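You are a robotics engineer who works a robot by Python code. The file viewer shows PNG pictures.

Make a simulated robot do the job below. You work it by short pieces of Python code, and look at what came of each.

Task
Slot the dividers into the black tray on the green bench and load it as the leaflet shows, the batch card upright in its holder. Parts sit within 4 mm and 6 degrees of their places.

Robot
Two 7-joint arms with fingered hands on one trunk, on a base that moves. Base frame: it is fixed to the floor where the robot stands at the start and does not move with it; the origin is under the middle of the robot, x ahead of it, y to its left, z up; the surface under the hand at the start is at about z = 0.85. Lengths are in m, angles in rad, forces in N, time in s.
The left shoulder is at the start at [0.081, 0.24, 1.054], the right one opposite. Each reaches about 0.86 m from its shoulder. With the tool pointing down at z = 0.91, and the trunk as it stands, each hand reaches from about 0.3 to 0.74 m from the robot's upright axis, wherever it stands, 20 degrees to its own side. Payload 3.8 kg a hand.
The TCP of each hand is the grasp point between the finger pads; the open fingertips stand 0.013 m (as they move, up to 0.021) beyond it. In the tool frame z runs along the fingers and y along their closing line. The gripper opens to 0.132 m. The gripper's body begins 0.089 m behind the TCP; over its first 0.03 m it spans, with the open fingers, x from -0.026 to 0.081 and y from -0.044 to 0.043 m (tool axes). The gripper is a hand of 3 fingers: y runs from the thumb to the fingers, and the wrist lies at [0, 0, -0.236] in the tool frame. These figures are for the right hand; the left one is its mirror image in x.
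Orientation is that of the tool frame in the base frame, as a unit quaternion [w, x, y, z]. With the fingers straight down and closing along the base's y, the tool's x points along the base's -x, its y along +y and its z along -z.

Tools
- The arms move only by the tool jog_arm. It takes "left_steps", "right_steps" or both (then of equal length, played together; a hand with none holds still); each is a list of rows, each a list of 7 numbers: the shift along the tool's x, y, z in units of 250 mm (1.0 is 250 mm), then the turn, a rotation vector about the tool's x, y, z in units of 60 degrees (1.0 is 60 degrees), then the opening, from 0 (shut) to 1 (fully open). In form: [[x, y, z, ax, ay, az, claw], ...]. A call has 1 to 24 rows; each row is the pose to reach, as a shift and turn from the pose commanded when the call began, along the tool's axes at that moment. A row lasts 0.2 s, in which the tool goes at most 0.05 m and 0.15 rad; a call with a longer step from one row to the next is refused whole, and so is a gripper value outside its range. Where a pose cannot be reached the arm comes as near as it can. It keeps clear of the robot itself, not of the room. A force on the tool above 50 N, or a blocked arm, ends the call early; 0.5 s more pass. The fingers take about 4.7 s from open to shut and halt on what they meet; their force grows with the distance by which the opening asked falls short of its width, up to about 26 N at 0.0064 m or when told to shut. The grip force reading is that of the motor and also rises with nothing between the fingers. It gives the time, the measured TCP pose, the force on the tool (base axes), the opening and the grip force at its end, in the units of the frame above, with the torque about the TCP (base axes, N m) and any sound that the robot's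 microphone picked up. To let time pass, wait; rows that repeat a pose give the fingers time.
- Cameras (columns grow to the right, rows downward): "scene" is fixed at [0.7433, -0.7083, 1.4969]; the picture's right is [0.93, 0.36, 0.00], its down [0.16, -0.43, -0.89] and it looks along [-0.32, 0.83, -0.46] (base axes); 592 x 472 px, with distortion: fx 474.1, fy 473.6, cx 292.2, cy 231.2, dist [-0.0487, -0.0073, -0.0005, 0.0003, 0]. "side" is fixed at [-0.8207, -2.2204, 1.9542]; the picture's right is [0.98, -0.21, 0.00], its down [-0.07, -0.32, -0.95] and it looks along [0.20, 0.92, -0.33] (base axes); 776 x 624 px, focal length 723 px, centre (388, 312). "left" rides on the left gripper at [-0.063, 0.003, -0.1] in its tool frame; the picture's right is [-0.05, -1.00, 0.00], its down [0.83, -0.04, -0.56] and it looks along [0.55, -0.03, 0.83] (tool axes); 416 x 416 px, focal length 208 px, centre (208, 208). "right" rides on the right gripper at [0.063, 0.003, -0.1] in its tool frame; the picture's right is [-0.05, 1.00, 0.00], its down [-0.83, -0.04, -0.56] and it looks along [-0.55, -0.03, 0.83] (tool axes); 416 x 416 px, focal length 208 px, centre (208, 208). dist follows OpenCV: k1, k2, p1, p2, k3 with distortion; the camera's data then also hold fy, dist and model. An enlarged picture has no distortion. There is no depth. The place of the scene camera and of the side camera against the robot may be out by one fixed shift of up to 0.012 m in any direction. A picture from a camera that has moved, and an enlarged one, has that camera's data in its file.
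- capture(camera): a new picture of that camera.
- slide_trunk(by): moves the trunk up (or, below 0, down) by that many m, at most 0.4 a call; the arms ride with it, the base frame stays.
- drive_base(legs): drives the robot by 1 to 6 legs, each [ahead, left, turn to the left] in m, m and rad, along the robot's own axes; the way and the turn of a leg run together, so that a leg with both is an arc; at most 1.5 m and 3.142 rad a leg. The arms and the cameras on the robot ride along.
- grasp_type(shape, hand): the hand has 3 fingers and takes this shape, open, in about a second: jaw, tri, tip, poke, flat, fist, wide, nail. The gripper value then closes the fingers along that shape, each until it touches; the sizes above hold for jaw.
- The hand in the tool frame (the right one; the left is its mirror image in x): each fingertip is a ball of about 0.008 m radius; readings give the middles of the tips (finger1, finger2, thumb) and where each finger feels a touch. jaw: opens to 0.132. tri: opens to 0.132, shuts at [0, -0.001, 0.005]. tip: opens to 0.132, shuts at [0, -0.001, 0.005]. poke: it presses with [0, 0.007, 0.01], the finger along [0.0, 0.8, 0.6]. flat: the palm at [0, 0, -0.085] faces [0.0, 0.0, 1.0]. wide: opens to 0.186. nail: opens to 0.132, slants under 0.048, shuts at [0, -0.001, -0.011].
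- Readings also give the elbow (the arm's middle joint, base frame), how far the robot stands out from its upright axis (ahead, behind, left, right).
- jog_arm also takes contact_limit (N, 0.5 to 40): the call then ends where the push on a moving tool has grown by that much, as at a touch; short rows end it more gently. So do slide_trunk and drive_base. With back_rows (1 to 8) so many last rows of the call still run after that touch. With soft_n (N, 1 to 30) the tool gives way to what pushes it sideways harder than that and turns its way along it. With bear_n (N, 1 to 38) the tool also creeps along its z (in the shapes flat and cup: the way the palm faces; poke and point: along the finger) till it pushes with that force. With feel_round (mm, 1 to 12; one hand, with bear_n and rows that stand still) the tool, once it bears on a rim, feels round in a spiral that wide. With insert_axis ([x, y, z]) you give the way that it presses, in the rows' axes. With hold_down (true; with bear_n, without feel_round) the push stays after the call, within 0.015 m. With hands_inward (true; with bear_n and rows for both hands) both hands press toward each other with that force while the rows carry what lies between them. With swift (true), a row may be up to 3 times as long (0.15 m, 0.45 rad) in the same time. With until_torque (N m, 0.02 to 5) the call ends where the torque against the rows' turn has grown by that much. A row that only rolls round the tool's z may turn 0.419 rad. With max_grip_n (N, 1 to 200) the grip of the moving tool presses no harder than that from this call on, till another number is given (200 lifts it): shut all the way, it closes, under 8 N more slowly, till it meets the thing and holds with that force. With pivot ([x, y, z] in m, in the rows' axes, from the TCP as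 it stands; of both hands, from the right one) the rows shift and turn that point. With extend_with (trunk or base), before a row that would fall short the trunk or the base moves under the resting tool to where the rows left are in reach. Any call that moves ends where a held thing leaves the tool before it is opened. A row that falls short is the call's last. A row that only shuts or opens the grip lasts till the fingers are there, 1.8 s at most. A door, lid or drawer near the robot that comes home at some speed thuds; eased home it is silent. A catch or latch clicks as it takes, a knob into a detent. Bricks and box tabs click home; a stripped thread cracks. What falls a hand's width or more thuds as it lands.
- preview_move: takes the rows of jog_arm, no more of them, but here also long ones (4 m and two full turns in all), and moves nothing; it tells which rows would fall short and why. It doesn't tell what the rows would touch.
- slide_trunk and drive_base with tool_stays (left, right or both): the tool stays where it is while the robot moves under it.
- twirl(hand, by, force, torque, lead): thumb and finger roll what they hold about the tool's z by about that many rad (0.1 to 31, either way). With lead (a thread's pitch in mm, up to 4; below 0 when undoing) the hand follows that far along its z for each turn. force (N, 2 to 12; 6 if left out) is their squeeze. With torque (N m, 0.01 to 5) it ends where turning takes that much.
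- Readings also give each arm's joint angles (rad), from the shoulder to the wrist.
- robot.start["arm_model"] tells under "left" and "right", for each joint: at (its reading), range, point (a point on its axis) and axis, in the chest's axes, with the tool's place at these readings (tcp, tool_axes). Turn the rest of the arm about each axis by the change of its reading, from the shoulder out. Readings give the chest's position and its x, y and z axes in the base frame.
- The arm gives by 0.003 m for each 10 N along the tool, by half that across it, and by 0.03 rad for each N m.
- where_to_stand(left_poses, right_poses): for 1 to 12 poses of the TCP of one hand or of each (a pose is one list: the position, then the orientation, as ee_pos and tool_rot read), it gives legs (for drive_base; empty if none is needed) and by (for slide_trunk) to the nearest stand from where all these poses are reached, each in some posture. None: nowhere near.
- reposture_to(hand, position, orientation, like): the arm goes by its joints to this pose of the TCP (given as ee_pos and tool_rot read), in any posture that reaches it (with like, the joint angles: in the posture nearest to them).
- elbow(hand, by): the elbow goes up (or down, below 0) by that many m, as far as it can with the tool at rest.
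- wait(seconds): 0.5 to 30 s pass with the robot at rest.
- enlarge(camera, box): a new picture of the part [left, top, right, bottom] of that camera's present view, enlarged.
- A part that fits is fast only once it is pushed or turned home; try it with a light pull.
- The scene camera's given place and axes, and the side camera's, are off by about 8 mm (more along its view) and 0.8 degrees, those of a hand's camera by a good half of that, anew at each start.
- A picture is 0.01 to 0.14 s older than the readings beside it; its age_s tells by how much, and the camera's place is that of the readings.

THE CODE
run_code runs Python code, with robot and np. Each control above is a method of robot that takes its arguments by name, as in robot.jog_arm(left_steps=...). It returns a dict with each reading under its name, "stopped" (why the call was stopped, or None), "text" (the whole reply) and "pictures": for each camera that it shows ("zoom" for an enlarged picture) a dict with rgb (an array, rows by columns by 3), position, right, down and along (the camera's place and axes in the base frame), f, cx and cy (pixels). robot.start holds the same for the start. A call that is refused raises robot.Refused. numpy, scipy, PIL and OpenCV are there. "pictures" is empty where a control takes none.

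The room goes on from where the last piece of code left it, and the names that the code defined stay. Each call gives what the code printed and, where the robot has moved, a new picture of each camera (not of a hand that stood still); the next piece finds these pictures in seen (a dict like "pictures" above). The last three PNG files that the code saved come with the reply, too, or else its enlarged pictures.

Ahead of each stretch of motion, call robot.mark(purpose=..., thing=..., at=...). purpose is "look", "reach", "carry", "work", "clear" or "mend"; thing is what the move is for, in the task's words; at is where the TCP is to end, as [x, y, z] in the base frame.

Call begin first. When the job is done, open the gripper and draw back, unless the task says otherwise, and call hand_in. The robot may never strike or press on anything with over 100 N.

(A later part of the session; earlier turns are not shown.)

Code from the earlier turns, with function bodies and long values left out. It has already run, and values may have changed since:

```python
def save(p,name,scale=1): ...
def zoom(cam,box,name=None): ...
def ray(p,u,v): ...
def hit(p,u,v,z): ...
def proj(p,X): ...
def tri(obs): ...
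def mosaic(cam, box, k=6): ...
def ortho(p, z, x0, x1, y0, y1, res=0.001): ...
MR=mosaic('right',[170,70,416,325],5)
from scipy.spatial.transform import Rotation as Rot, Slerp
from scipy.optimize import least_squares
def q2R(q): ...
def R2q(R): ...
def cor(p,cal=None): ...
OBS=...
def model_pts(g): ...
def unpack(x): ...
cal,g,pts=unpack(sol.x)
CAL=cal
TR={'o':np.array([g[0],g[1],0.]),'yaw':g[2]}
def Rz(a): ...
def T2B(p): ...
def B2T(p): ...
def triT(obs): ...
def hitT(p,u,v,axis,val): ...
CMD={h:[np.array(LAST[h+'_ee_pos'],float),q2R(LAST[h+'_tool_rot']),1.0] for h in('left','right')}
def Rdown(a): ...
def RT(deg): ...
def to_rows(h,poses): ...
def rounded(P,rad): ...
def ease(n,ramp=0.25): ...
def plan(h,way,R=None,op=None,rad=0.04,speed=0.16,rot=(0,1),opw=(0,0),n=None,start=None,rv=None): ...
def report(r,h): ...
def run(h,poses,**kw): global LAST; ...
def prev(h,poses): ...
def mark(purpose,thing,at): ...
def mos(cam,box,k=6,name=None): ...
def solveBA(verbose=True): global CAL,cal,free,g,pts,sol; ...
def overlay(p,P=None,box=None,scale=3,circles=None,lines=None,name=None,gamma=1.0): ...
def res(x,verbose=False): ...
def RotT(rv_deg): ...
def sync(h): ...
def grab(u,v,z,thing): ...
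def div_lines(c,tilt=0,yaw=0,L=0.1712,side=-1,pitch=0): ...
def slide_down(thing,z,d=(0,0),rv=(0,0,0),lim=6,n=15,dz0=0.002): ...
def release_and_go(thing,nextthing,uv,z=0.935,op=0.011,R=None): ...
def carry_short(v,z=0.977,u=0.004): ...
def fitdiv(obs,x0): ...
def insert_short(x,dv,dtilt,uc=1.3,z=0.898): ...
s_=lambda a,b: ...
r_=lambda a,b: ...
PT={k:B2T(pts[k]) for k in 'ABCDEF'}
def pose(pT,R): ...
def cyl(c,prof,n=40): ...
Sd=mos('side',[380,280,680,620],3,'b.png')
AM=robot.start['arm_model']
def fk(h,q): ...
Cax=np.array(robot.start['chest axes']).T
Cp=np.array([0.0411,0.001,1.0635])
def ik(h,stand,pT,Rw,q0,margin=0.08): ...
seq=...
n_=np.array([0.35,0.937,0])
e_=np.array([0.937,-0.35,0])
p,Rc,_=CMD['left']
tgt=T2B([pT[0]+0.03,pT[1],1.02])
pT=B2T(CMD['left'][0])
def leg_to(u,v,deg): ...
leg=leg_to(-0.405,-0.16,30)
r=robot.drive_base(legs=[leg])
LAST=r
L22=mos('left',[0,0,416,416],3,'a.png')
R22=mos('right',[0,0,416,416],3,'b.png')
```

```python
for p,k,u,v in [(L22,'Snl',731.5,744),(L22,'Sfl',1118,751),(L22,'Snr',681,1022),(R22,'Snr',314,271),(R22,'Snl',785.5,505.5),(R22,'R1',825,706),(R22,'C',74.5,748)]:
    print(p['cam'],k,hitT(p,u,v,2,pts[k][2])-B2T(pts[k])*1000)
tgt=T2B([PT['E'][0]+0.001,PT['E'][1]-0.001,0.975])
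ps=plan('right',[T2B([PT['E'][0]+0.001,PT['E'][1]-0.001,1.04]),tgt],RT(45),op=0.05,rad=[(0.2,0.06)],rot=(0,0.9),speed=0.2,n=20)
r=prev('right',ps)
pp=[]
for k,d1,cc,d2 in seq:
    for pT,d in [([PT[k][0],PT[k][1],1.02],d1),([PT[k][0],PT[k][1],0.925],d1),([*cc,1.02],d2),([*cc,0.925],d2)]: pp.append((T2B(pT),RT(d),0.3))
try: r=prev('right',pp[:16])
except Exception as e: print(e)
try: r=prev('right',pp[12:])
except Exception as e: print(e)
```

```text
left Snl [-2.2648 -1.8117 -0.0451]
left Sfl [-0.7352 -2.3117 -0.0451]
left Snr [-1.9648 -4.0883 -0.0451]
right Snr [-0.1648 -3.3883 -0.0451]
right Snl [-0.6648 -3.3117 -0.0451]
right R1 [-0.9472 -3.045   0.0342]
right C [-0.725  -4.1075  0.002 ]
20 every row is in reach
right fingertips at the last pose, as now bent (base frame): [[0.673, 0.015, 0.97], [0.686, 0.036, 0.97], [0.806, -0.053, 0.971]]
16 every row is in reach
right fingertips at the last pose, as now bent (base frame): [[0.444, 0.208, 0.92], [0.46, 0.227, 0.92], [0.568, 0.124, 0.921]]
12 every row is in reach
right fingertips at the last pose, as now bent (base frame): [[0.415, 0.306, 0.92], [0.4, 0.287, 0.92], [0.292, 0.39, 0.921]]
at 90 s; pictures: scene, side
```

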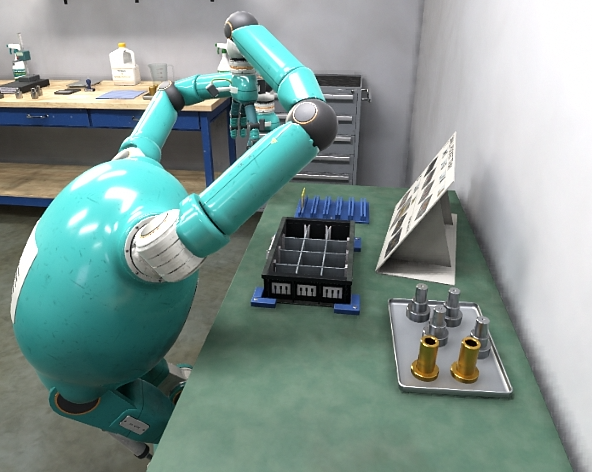

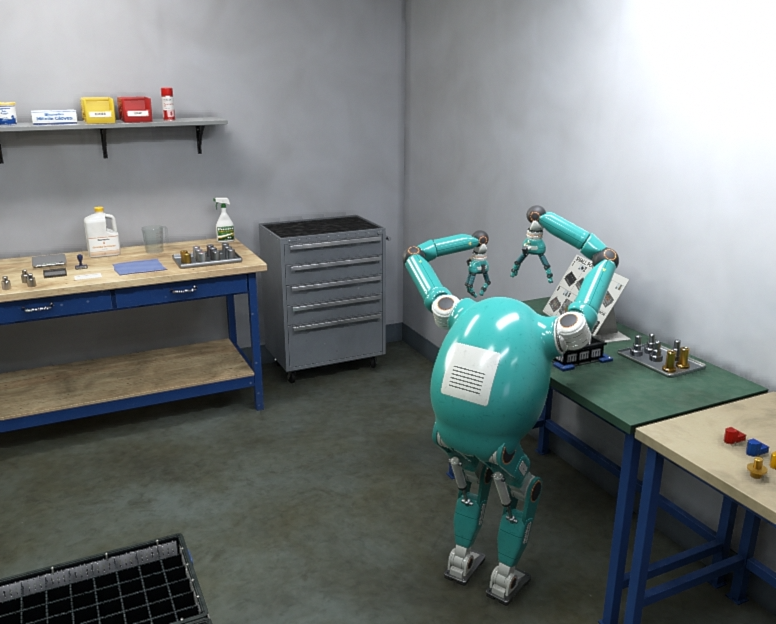

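```python
OFF=np.array([-0.0008,-0.0033,0])
def tcp_for(cT,R,yo=0.0015):  # TCP that puts a round part's axis at cT
    return T2B(np.array(cT)+OFF)-R[:,1]*yo
tgt=tcp_for([PT['E'][0],PT['E'][1],0.97],RT(45))
ps=plan('right',[tgt+[0,0,0.07],tgt],RT(45),op=0.05,rad=[(0.2,0.06)],rot=(0,0.9),speed=0.2,n=20)
mark('reach','bush',tgt)
r=run('right',ps); print(r['right_joint angles'],r['right_fingertips'])
R23=mos('right',[0,0,416,416],3,'a.png')
S23=mos('scene',[380,230,520,400],6,'b.png')
```

```text
t=94.4 stop=None T=[ 245.5 -336.9  969.8] cmdT=[ 242.9 -337.8  970. ] rerr=[ 0.03 -0.11  0.16] F_T=[-0.3 -0.8  0.6] M_T=[ 0.01 -0.01 -0.02] open=0.0499 grip=0.1 {"right joints allow a turn about the tool's z of": [4.538, -1.396]}
[1.944, 1.78, -1.257, 1.578, 1.827, -1.721, -1.562] [[0.0124, 0.0316, 0.0046], [-0.0122, 0.0323, 0.0051], [-0.0003, -0.0343, 0.004]]
at 94 s; pictures: scene, right, side, a.png, b.png
```

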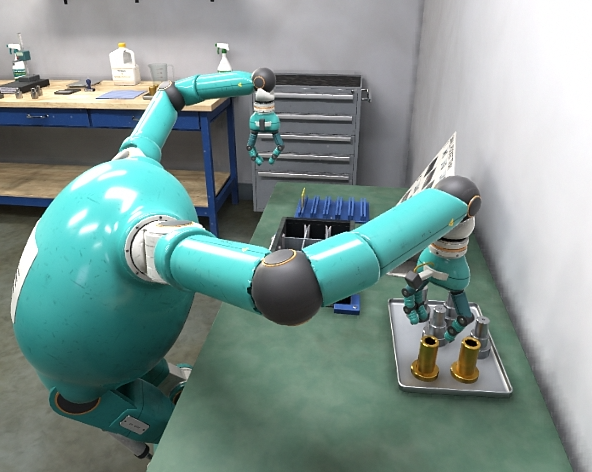

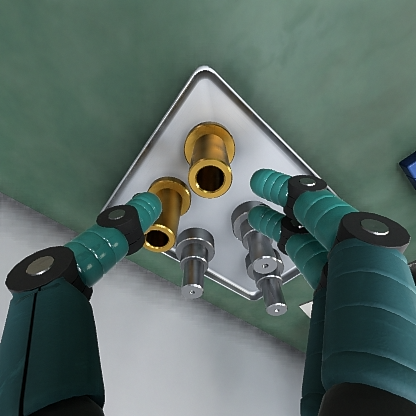

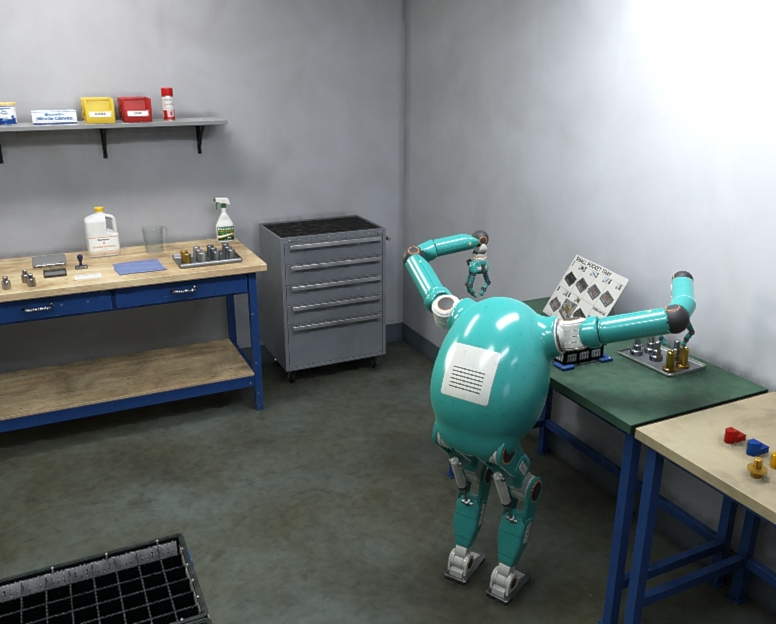

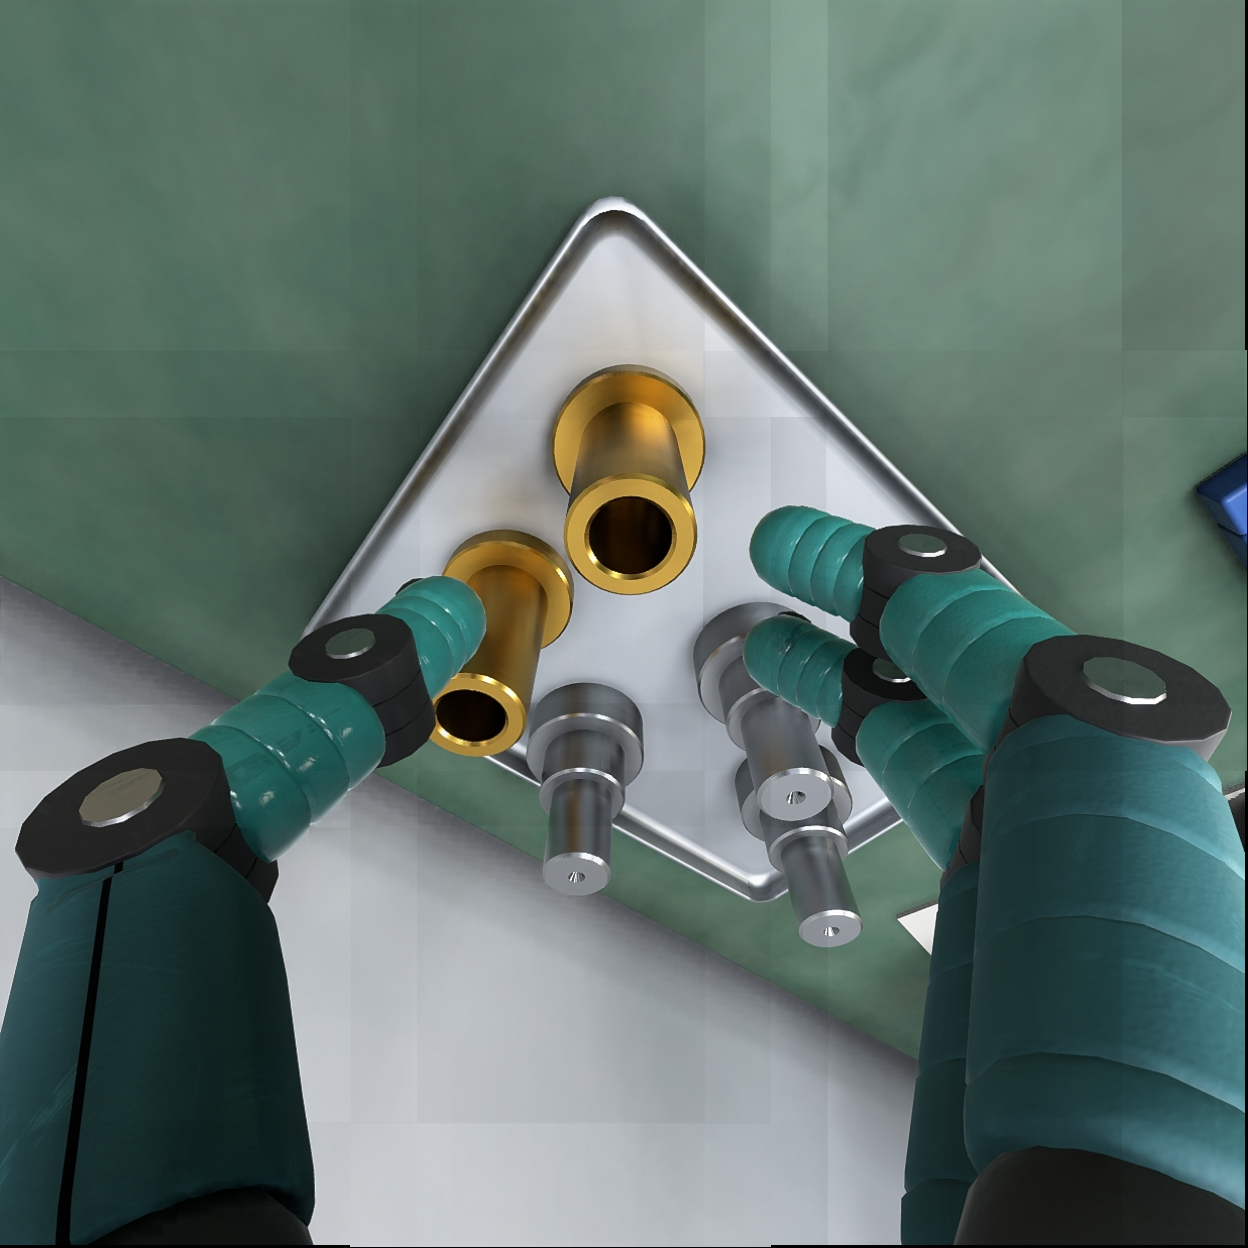

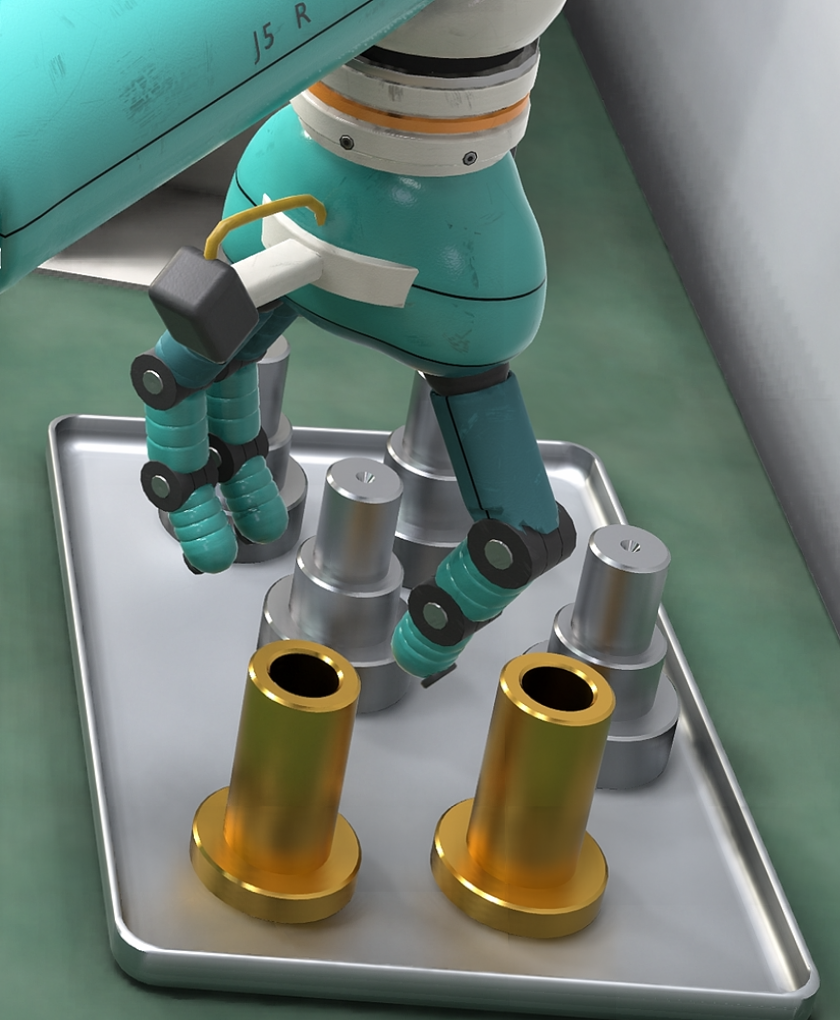

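```python
Rr=q2R(LAST['right_tool_rot']);pr=np.array(LAST['right_ee_pos'])
tipsR=pr+np.array([[0.012,0.0324,0.005],[-0.012,0.0324,0.005],[0,-0.0338,0.004]])@Rr.T
ob_start=[(p,pts[k],u,v,1.5) for k in OBS for p,u,v in OBS[k] if p is MR]
ob_new=[(R22,pts['Snr'],314,271,1.2),(R22,pts['Snl'],785.5,505.5,1.2),(R22,pts['R1'],825,706,1.2),(R22,pts['C'],74.5,748,1.5),
 (R23,pts['E'],631,538,2),(R23,pts['F'],476,715,2),(R23,pts['C'],795,797,1.5),(R23,pts['D'],576,876,1.5),(R23,pts['B'],830,931,1.5),
 (L22,pts['Snl'],731.5,744,2.5),(L22,pts['Sfl'],1118,751,2.5),(L22,pts['Snr'],681,1022,2.5)]
def W2S(X,s): return TR['o']+(np.asarray(X)-TR['o'])@Rz(s[2]).T+[s[0],s[1],s[3]]
def S2W(X,s): return TR['o']+(np.asarray(X)-TR['o']-[s[0],s[1],s[3]])@Rz(s[2])
def fr(x):
    c=dict(CAL);c['right']=x[:6];s=x[6:];r=[]
    for p,X,u,v,w in ob_start: r+=list((proj(cor(p,c),X)[0]-[u,v])/w/2)
    for p,X,u,v,w in ob_new: r+=list((proj(cor(p,c),W2S(X,s))[0]-[u,v])/w)
    for X,uv in zip(tipsR,[(792,548),(782,652),(446,616)]): r+=list((proj(cor(R23,c),X)[0]-uv)/3)
    for X,uv in zip(tipsR,[(209,547),(262,518),(420,650)]): r+=list((proj(cor(S23,c),S2W(X,s))[0]-uv)/3)
    return np.r_[r,x[:3]/0.004,x[3:6]/0.008,s[3]/0.001]
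s_r=least_squares(fr,np.r_[CAL['right'],0,0,0,0],x_scale=0.01); print(s_r.x,CAL['right']); print(s_r.fun.round(1))
CALR_old=CAL['right'].copy(); CAL['right']=s_r.x[:6]; ST=s_r.x[6:]
print('E pred',B2T(W2S(pts['E'],ST)),'seen',hitT(R23,631,538,2,pts['E'][2]+ST[3]),'tcp',B2T(pr))
print('in tool',Rr.T@(W2S(pts['E'],ST)-pr), 'tray',B2T(W2S(T2B([0,0,0.9]),ST)))
```

```text
[ 0.0016 -0.0024  0.0016  0.009  -0.0005 -0.0011  0.0005 -0.0026  0.006   0.0004] [ 0.0025 -0.0032  0.002   0.0082 -0.0027  0.0015]
[ 0.9  0.2 -0.2 -0.5 -0.5 -0.4 -0.6  0.1 -0.7 -0.3 -0.7 -0.2 -0.6 -0.2 -0.7 -0.1 -0.2 -0.9 -0.5  0.2 -1.3  0.5  0.2  0.3 -0.   0.5  0.6  0.2  0.3
 -0.3  0.5 -0.2  1.9  1.1 -0.5 -0.4 -2.7  0.6  0.7 -0.3  0.4 -0.1  0.9 -0.   0.8  1.   0.   0.   1.4  0.   1.1 -1.1  0.4  0.1 -0.5  1.  -0.1  0.1
 -0.1 -0.3  1.2 -1.2  0.4 -0.6  0.4  1.1 -0.1 -0.1  0.4]
E pred [ 0.2445 -0.3347  0.9313] seen [ 244.5 -334.4  931.3] tcp [ 0.2455 -0.3369  0.9698]
in tool [-0.0008  0.0023  0.0385] tray [-0.0001 -0.0027  0.9004]
at 94 s; pictures: none, as the robot has not moved
```

```python
sync('right')
def RS(deg): return Rz(ST[2])@RT(deg)
def tcp_for(cT,R,yo=0.0015): return W2S(T2B(cT),ST)-R[:,1]*yo
def grab_part(k,z,thing,op0,R=None):
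    R=CMD['right'][1] if R is None else R
    tgt=tcp_for([PT[k][0],PT[k][1],z],R); mark('reach',thing,tgt)
    r=run('right',plan('right',[tgt+[0,0,0.028],tgt],R,op=op0,speed=0.07)+[(tgt,R,0.)])
    print(r['right_fingertips']); return r
r=grab_part('E',0.922,'bush',0.044)
R24=mos('right',[100,80,320,280],4,'a.png')
S24=mos('scene',[380,280,520,400],6,'b.png')
```

```text
t=97.4 stop=None T=[ 246.7 -335.3  921.8] cmdT=[ 245.6 -335.7  922.4] rerr=[0.11 0.03 0.16] F_T=[-0.4 -0.1  0.2] M_T=[0.05 0.02 0.01] open=0.0247 grip=26.0 {'right_touch': [[0.0077, 0.0172, 0.0055], [-0.0083, 0.0181, 0.0053], [0.0009, -0.0123, 0.003]], "right joints allow a turn about the tool's z of": [4.538, -1.396]}
[[0.0118, 0.0204, 0.0053], [-0.0118, 0.0211, 0.0049], [0.0, -0.0184, 0.0028]]
at 97 s; pictures: scene, right, side, a.png, b.png
```

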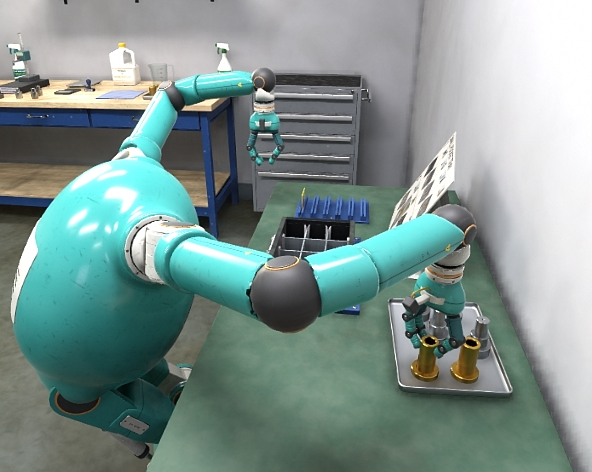

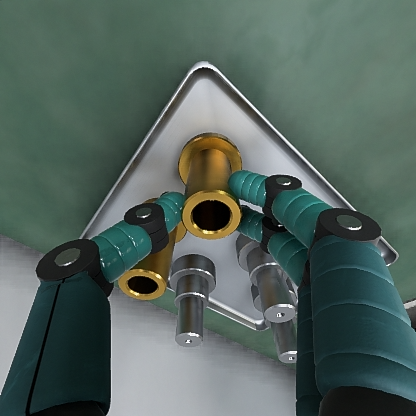

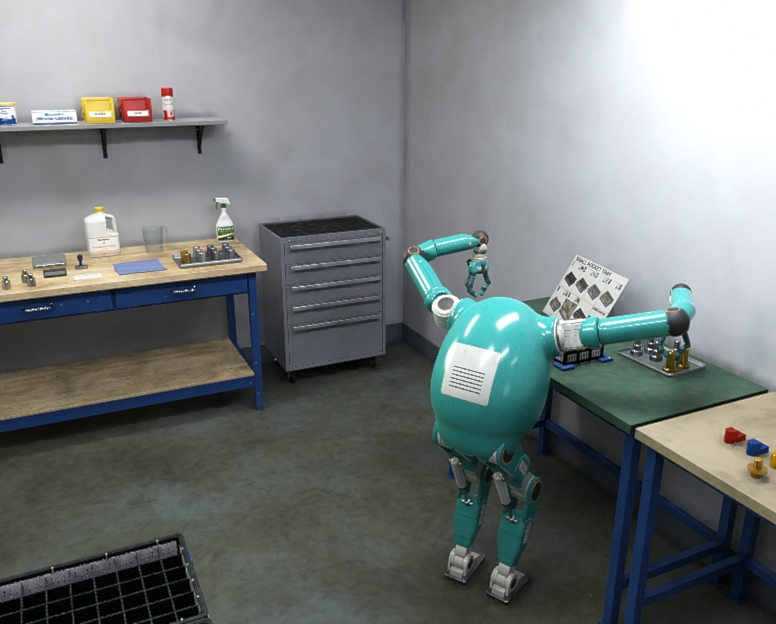

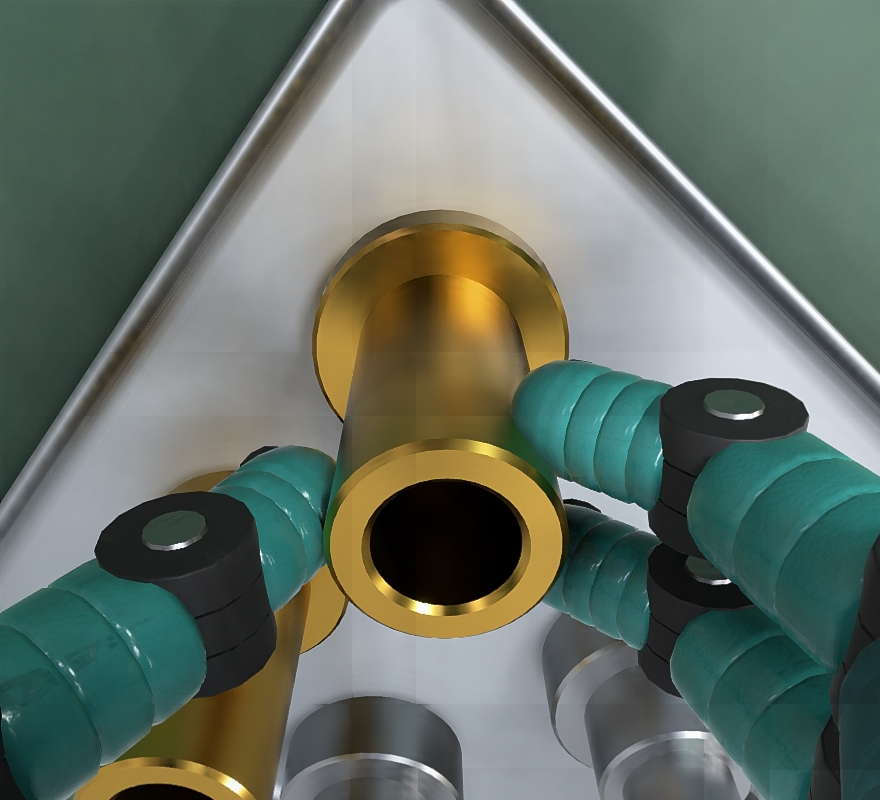

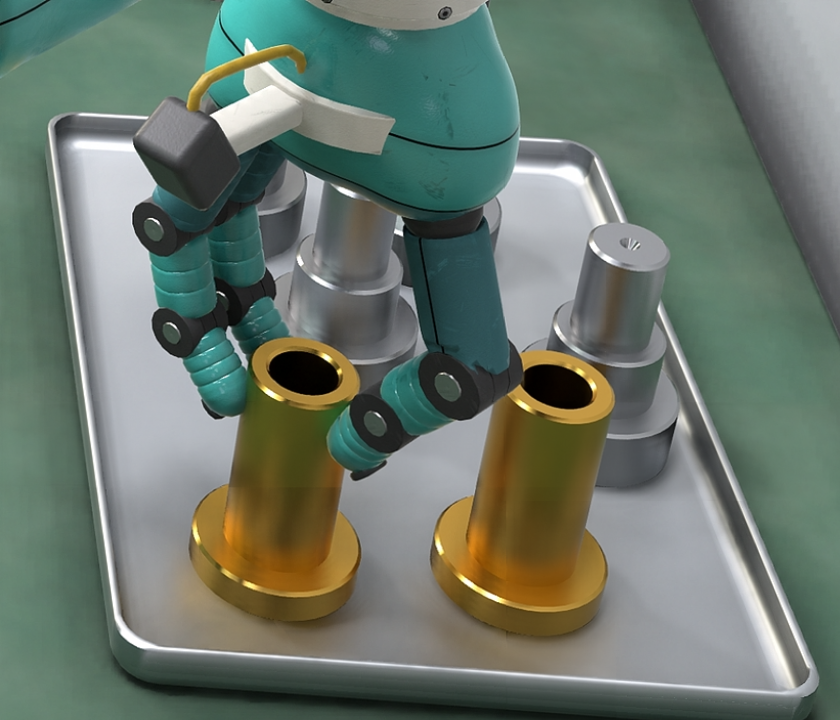

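```python
def carry_part(cell,R,thing,zh,yo=0.002,rv=None,zc=1.025):
    p0=CMD['right'][0]; tgt=tcp_for([cell[0],cell[1],zh],R,yo)
    ps=plan('right',[np.r_[p0[:2],zc],np.r_[tgt[:2],zc],tgt],R,rad=[(0.025,0.04),(0.06,0.025)],speed=0.15,rot=(0.18,0.92),rv=rv)
    if len(ps)>24: ps=plan('right',[np.r_[p0[:2],zc],np.r_[tgt[:2],zc],tgt],R,rad=[(0.025,0.04),(0.06,0.025)],n=24,rot=(0.18,0.92),rv=rv)
    r=prev('right',ps); assert 'every row' in r['text']
    mark('carry',thing,tgt)
    return run('right',ps)
r=carry_part((0.0013,0.0336),RS(45),'bush',0.986)
R25=mos('right',[60,40,360,300],4,'a.png')
S25=mos('scene',[255,170,375,310],6,'b.png')
```

```text
23 every row is in reach
right fingertips at the last pose, as now bent (base frame): [[0.399, 0.285, 0.981], [0.411, 0.306, 0.981], [0.439, 0.275, 0.983]]
t=102.4 stop=None T=[  0.6  28.6 986.7] cmdT=[  2.4  29.5 986.4] rerr=[-0.08 -0.14  0.48] F_T=[-0.9  0.2 -3.4] M_T=[0.   0.   0.02] open=0.0247 grip=26.4 {'right_touch': [[0.0078, 0.0172, 0.0048], [-0.0079, 0.017, 0.0045], [-0.0009, -0.0134, 0.0027]], "right joints allow a turn about the tool's z of": [3.665, -2.618]}
at 102 s; pictures: scene, right, side, a.png, b.png
```

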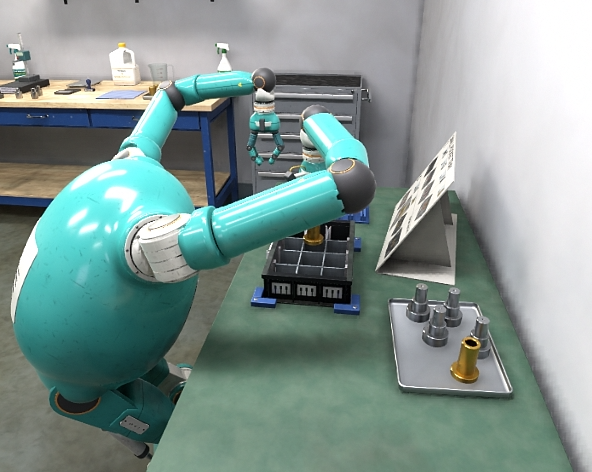

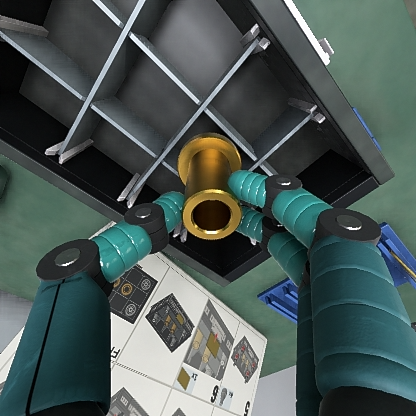

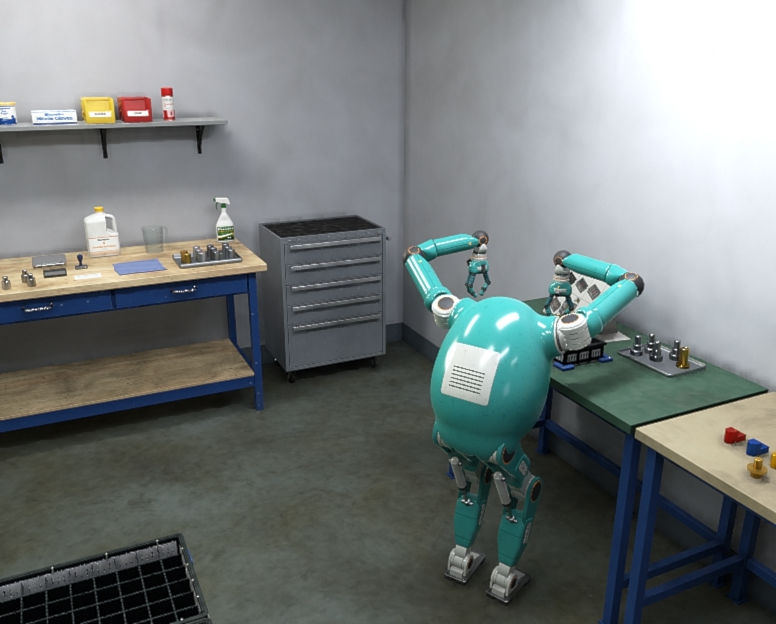

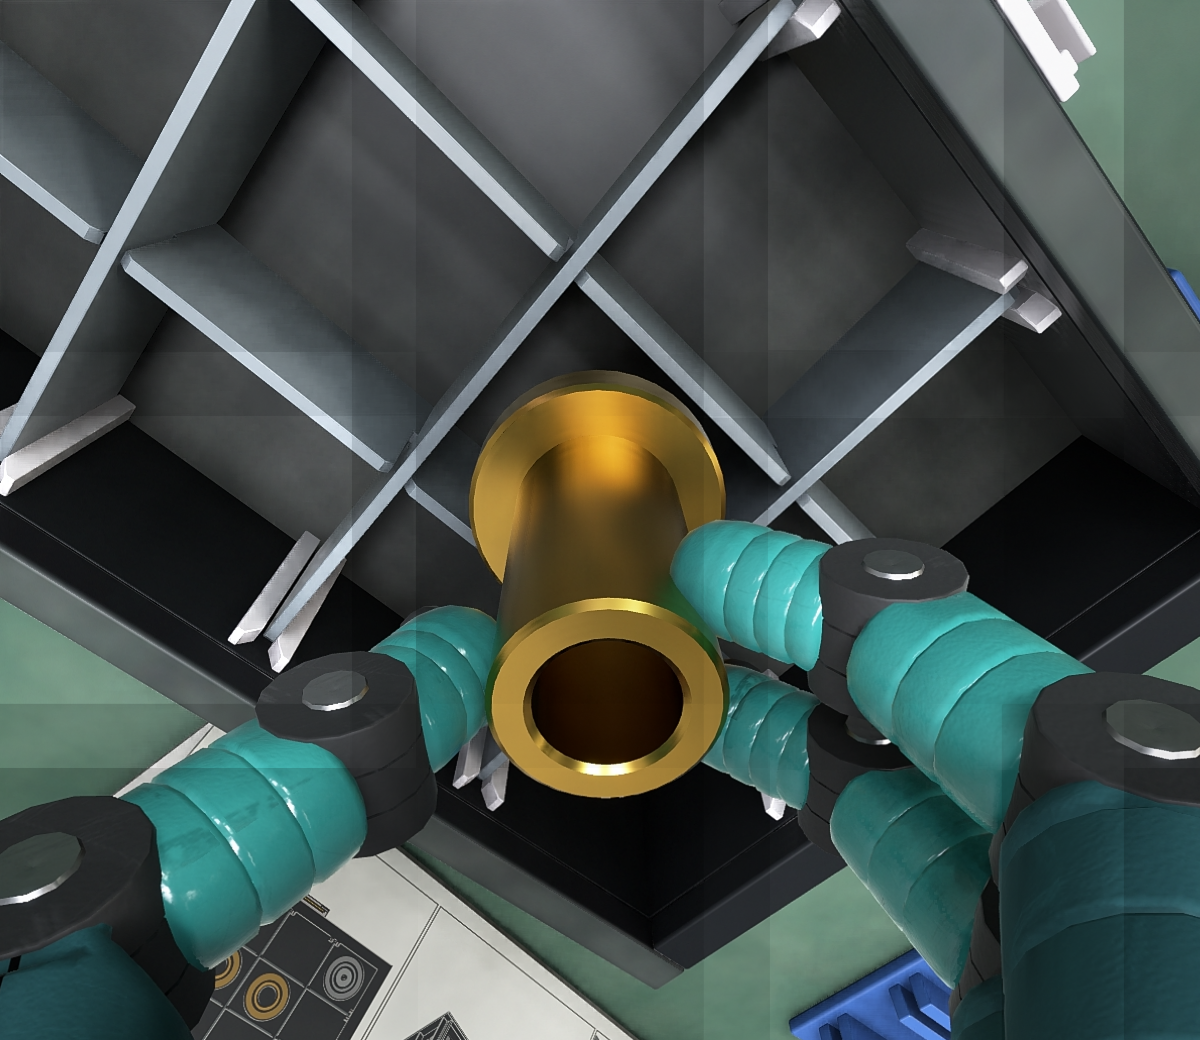

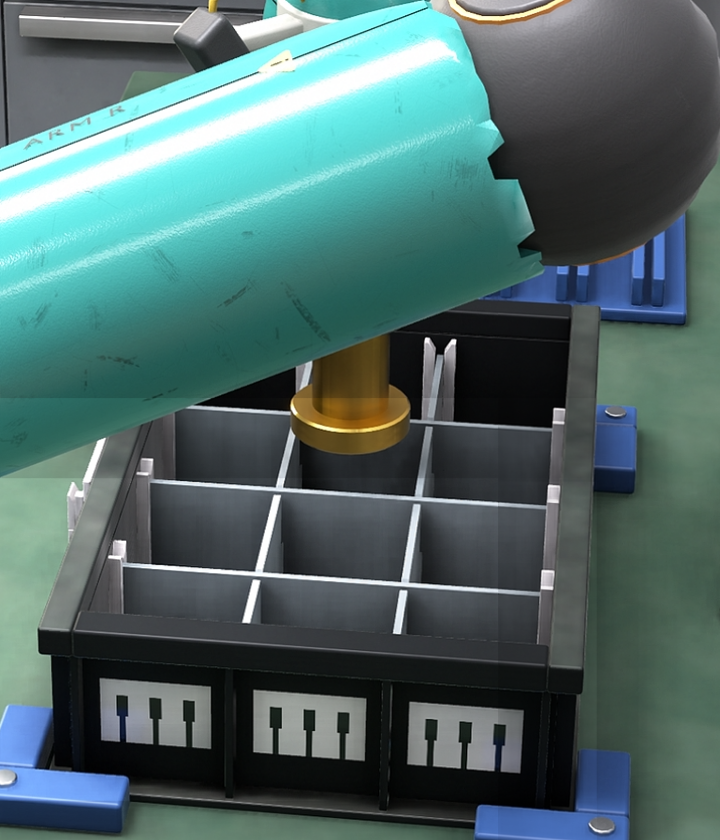

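```python
def circ_fit(p,ext,z,r0=0.025,c0=(0,0)):
    # ext: dict of extreme pixel coordinates of a level circle at height z
    t=np.linspace(0,2*np.pi,360)
    def f(x):
        uv=proj(cor(p),T2B(np.stack([x[0]+x[2]*np.cos(t),x[1]+x[2]*np.sin(t),np.full(360,z)],1)))
        m={'l':uv[:,0].min(),'r':uv[:,0].max(),'t':uv[:,1].min(),'b':uv[:,1].max()}
        return [m[k]-v for k,v in ext.items()]+[(x[2]-r0)*1000]
    return (least_squares(f,[*c0,r0],x_scale=0.01).x*1000).round(1)
G=np.array([hitT(R25,u,v,2,0.9044) for u,v in [(572,263),(400,476),(795,490),(111,249)]]);print(G)
print('cell',(G[1]+G[2])/2)
zb=LAST['right_ee_pos'][2]-0.065
print('flange',circ_fit(R25,{'l':471,'r':726,'t':382},zb+0.009),'top',circ_fit(R25,{'l':491,'r':725,'t':598,'b':797},zb+0.0735,0.016))
print('scene',circ_fit(S25,{'l':291,'r':410.5,'b':432},zb+0.009,c0=(0,0.03)))
print('before',circ_fit(R24,{'l':313,'r':569,'t':222},0.9218-0.056,c0=(0.24,-0.33)),circ_fit(R24,{'l':330,'r':564,'t':438,'b':638},0.9218+0.0085,0.016,c0=(0.24,-0.33)))
```

```text
[[-28.3  -1.6 904.4]
 [ 30.4  -1.  904.4]
 [-28.   67.  904.4]
 [ 31.1 -69.4 904.4]]
cell [  1.2  33.  904.4]
flange [-1.5 30.4 25.1] top [-1.7 31.5 15.8]
scene [-1.1 32.8 25. ]
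before [ 244.1 -334.4   24.9] [ 244.1 -334.3   15.5]
at 102 s; pictures: none, as the robot has not moved
```

```python
def set_down(thing,d,z,lim=6,rv=(0,0,0)):
    sync('right'); p0,Rc,_=CMD['right']
    pT=B2T(p0)+[d[0],d[1],0]; a=pT.copy();a[2]-=0.008; b=pT.copy();b[2]=z
    mark('carry',thing,T2B(b))
    return run('right',plan('right',[T2B(a),T2B(b)],RotT(rv)@Rc,n=15,rad=0.003,rot=(0,0.13)),contact_limit=lim)
_run=run
def run(h,poses,**kw):
    global LAST
    for i in range(0,len(poses),24):
        ch_=poses[i:i+24]
        r=robot.jog_arm(**{h+'_steps':to_rows(h,ch_)},**kw); LAST=r
        CMD[h]=[ch_[-1][0].copy(),ch_[-1][1].copy(),ch_[-1][2]]
        report(r,h)
        if r['stopped']:
            CMD[h][0]=np.array(r[h+'_ee_pos'],float); break
    return r
r=set_down('bush',(0.0025,0.002),0.9195)
R26=mos('right',[60,40,360,300],3,'a.png')
S26=mos('scene',[255,170,375,310],6,'b.png')
```

```text
t=106.3 stop=stopped in row 15 (right hand): the force on the tool changed by as much as was asked; the commanded pose now lies on the row's line, as far along as the tool got T=[  5.   29.7 922.1] cmdT=[  3.1  30.6 919.5] rerr=[-0.14  0.08  0.32] F_T=[-0.8 -1.3 -1.9] M_T=[0.   0.01 0.03] open=0.0247 grip=25.7 {'right_touch': [[0.0081, 0.0167, 0.005], [-0.0078, 0.0168, 0.005], [-0.001, -0.0125, 0.0026]], "right joints allow a turn about the tool's z of": [3.491, -2.618], 'stopped in row 15 (right hand)': "the force on the tool changed by as much as was asked; the commanded pose now lies on the row's line, as far along as the tool got"}
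at 106 s; pictures: scene, right, side, a.png, b.png
```

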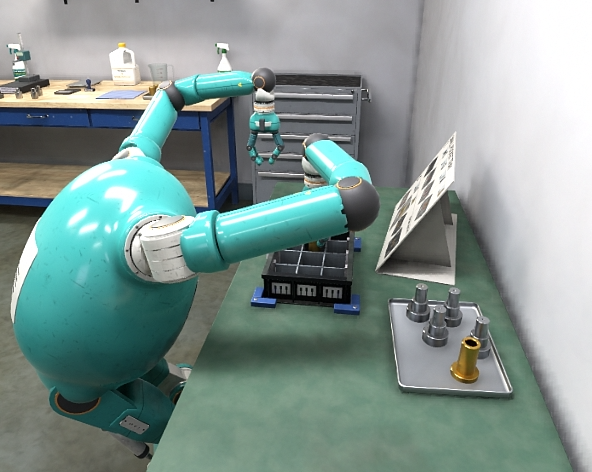

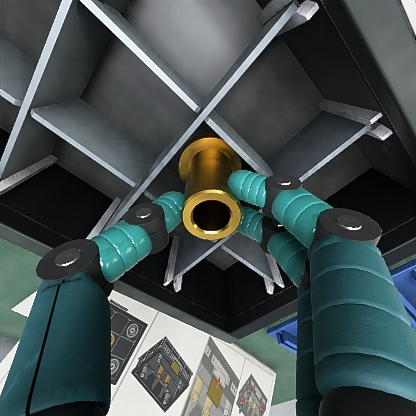

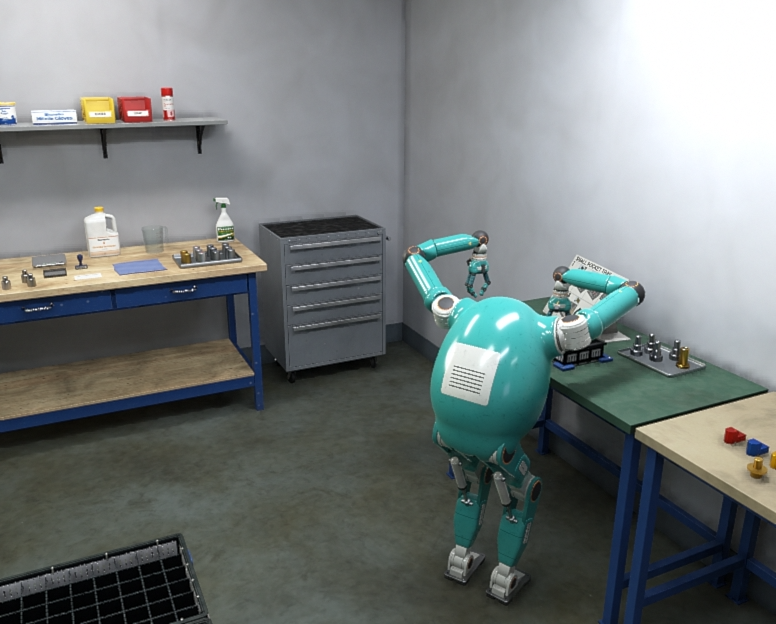

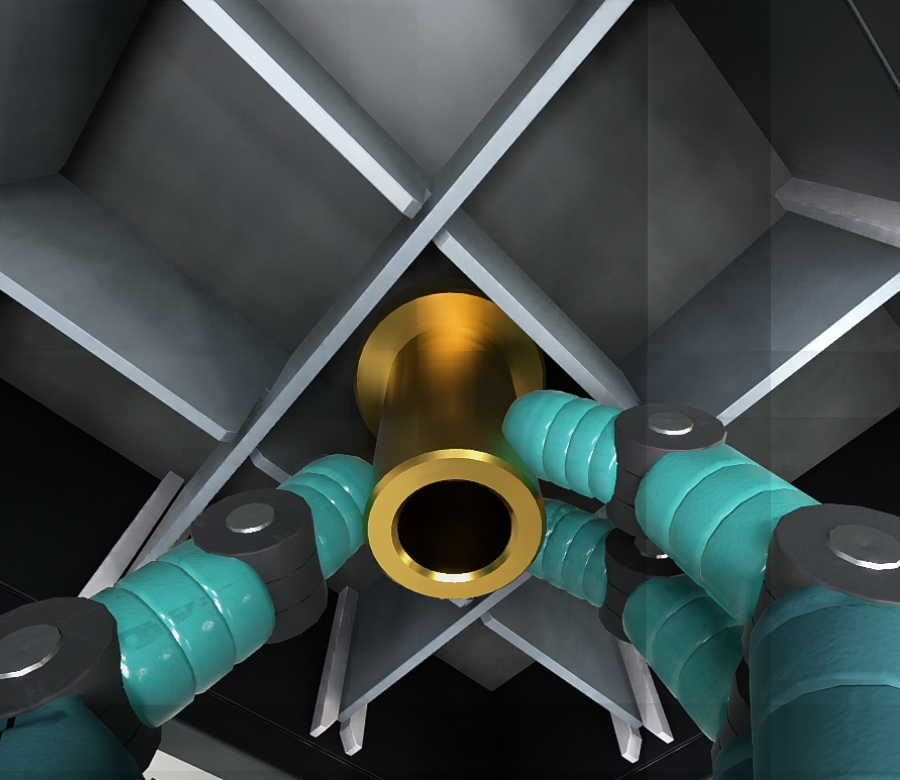

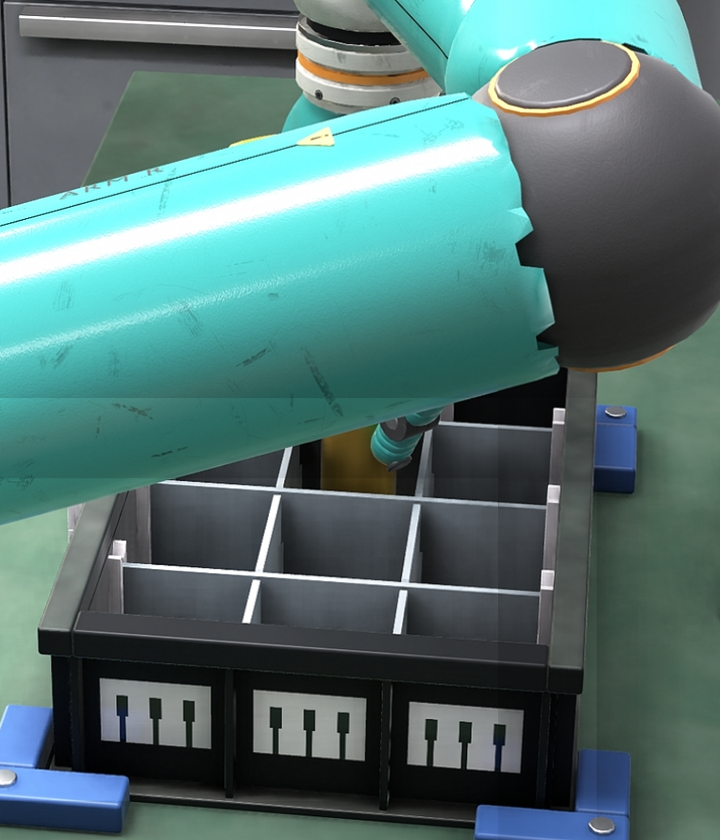

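```python
G=np.array([hitT(R26,u,v,2,0.9044) for u,v in [(425,224),(242,447),(478,610)]]);print(G,'cell',(G[0]+G[2])/2)
print('top',circ_fit(R26,{'l':367,'r':543,'t':449,'b':598},0.9306,0.0157),'flange',circ_fit(R26,{'l':354,'r':546,'t':287},0.866))
def release_go(thing,op,nextthing,k,R,op2,zh=0.968,rv=None):
    p,Rc,_=CMD['right']
    mark('clear',thing,p+[0,0,0.06])
    run('right',[(p,Rc,op/0.132)]); sync('right'); p=CMD['right'][0]
    tgt=tcp_for([PT[k][0],PT[k][1],zh],R)
    way=[np.r_[p[:2],0.992],np.r_[tgt[:2],0.992],tgt]; rad=[(0.035,0.05),(0.06,0.022)]
    L=rounded([p]+way,rad)[1][-1]
    ps=plan('right',way,R,op=op2,opw=(0.05/L,0.7),rad=rad,speed=0.17,rot=(0.045/L,0.94),rv=rv)
    r=prev('right',ps); assert 'every row' in r['text']
    mark('reach',nextthing,tgt)
    return run('right',ps)
r=release_go('bush',0.042,'bush','F',RS(45),0.044)
R27=mos('right',[60,40,360,340],3,'a.png')
print('pred',B2T(W2S(pts['F'],ST)))
overlay(R27,lines=[W2S(L,ST) for L in cyl(PT['F'],[(0.0157,0.0005),(0.025,0.065)])],scale=1,name='a.png');
```

```text
[[-28.1  -3.5 904.4]
 [ 29.3  -2.9 904.4]
 [ 28.5  64.5 904.4]] cell [  0.2  30.5 904.4]
top [ 1.2 30.6 15.4] flange [ 1.6 30.3 24.9]
t=107.5 stop=None T=[  4.4  30.7 920.5] cmdT=[  5.   29.7 922.1] rerr=[-0.11 -0.03  0.32] F_T=[-0.2 -0.5  0.6] M_T=[-0.01  0.01  0.01] open=0.0419 grip=0.0 {'left_mean force': [0.13, -0.03, 0.26], 'right_mean force': [0.45, -0.01, -0.24], "right joints allow a turn about the tool's z of": [3.491, -2.618]}
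20 every row is in reach
right fingertips at the last pose, as now bent (base frame): [[0.781, 0.011, 0.965], [0.794, 0.031, 0.965], [0.838, -0.01, 0.966]]
t=111.8 stop=None T=[ 317.9 -331.7  968.5] cmdT=[ 318.  -331.4  968.4] rerr=[ 0.   -0.    0.32] F_T=[0.3 0.5 0. ] M_T=[-0.01  0.    0.01] open=0.0435 grip=0.0 {"right joints allow a turn about the tool's z of": [4.712, -1.222]}
pred [ 0.317  -0.3304  0.9313]
at 112 s; pictures: scene, right, side, a.png
```

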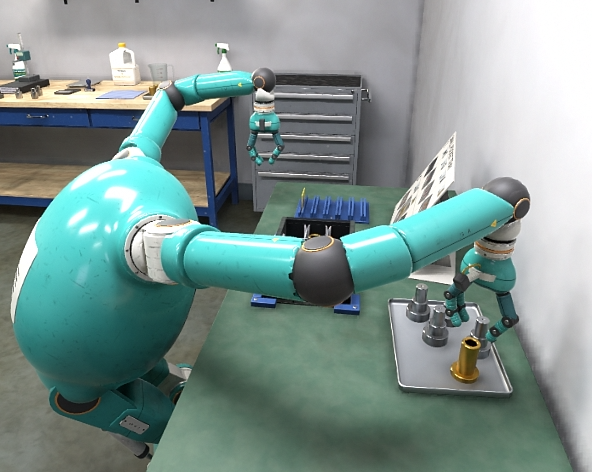

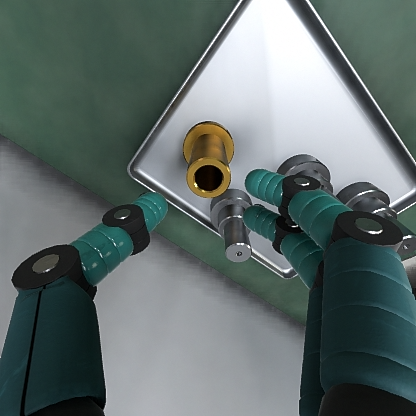

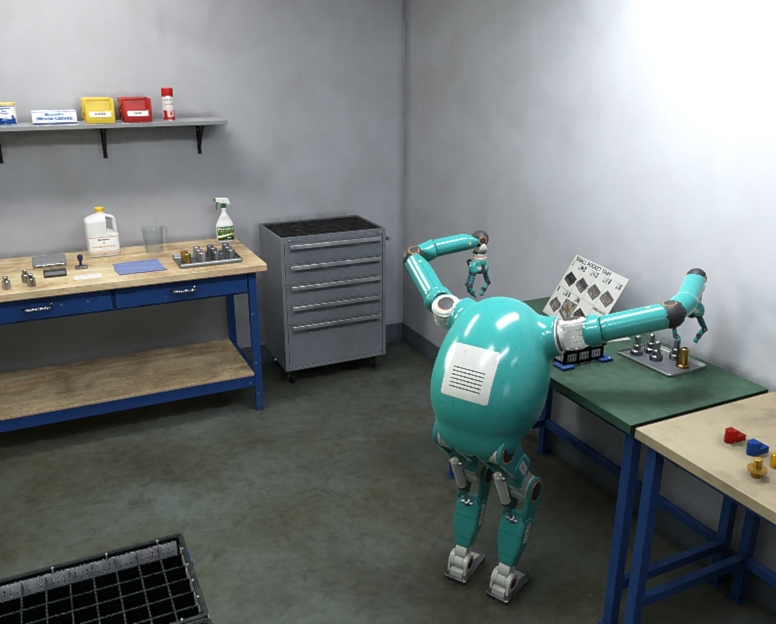

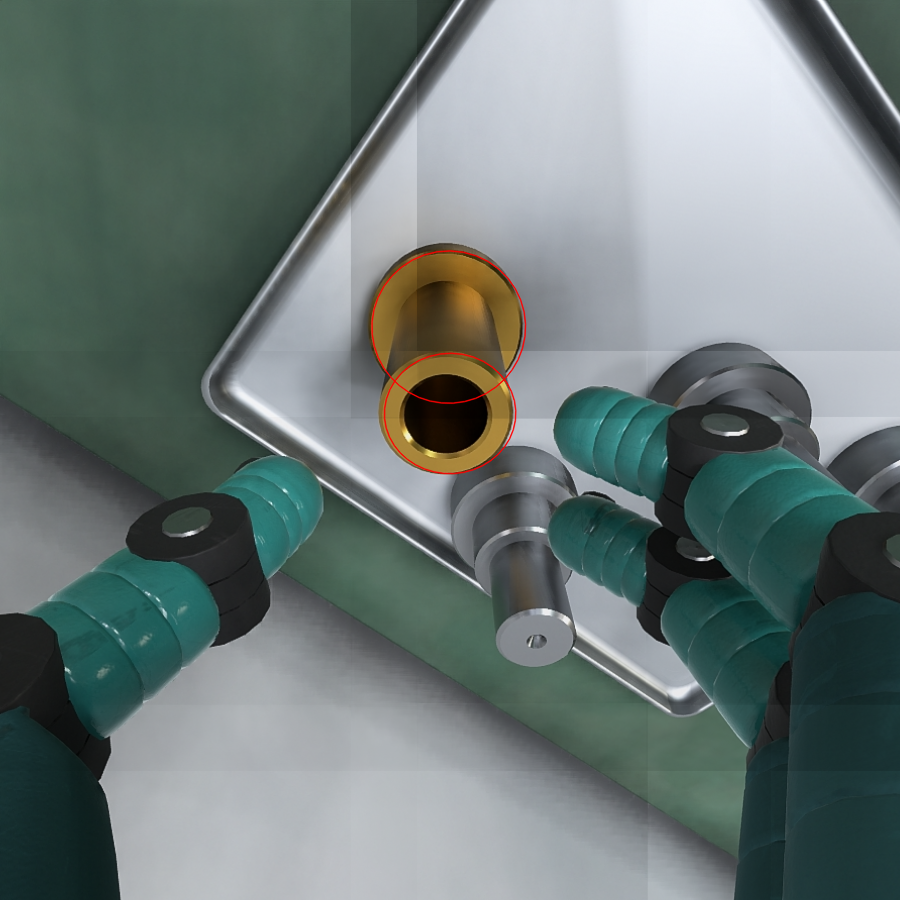

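```python
r=grab_part('F',0.922,'bush',0.044)
assert r['right_finger_force']>15 and len(r['right_touch'])==3
r=carry_part((0.0013,-0.0336),RS(45),'bush',0.986,yo=0.003)
R28=mos('right',[60,40,360,300],4,'a.png')
S28=mos('scene',[255,170,375,310],6,'b.png')
```

```text
t=114.9 stop=None T=[ 318.9 -331.6  922.3] cmdT=[ 318.  -331.4  922.4] rerr=[ 0.   -0.    0.32] F_T=[-1.1  0.2 -0.2] M_T=[ 0.03 -0.01  0.02] open=0.0251 grip=24.3 {'right_touch': [[0.0077, 0.0152, 0.005], [-0.0085, 0.0138, 0.0056], [0.0007, -0.0145, 0.0027]], "right joints allow a turn about the tool's z of": [4.712, -1.222]}
[[0.0126, 0.0192, 0.0052], [-0.0116, 0.0197, 0.0046], [0.0001, -0.0193, 0.0031]]
23 every row is in reach
right fingertips at the last pose, as now bent (base frame): [[0.417, 0.219, 0.983], [0.429, 0.24, 0.983], [0.456, 0.209, 0.985]]
t=119.9 stop=None T=[  4.1 -36.8 985.9] cmdT=[  3.5 -38.4 986.4] rerr=[-0.11 -0.03  0.32] F_T=[ 0.9 -0.7 -4.9] M_T=[ 0.01 -0.    0.02] open=0.0241 grip=26.3 {'right_touch': [[0.0079, 0.0148, 0.0053], [-0.0083, 0.0143, 0.0049], [0.0007, -0.0147, 0.003]], "right joints allow a turn about the tool's z of": [3.665, -2.618]}
at 120 s; pictures: scene, right, side, a.png, b.png
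```

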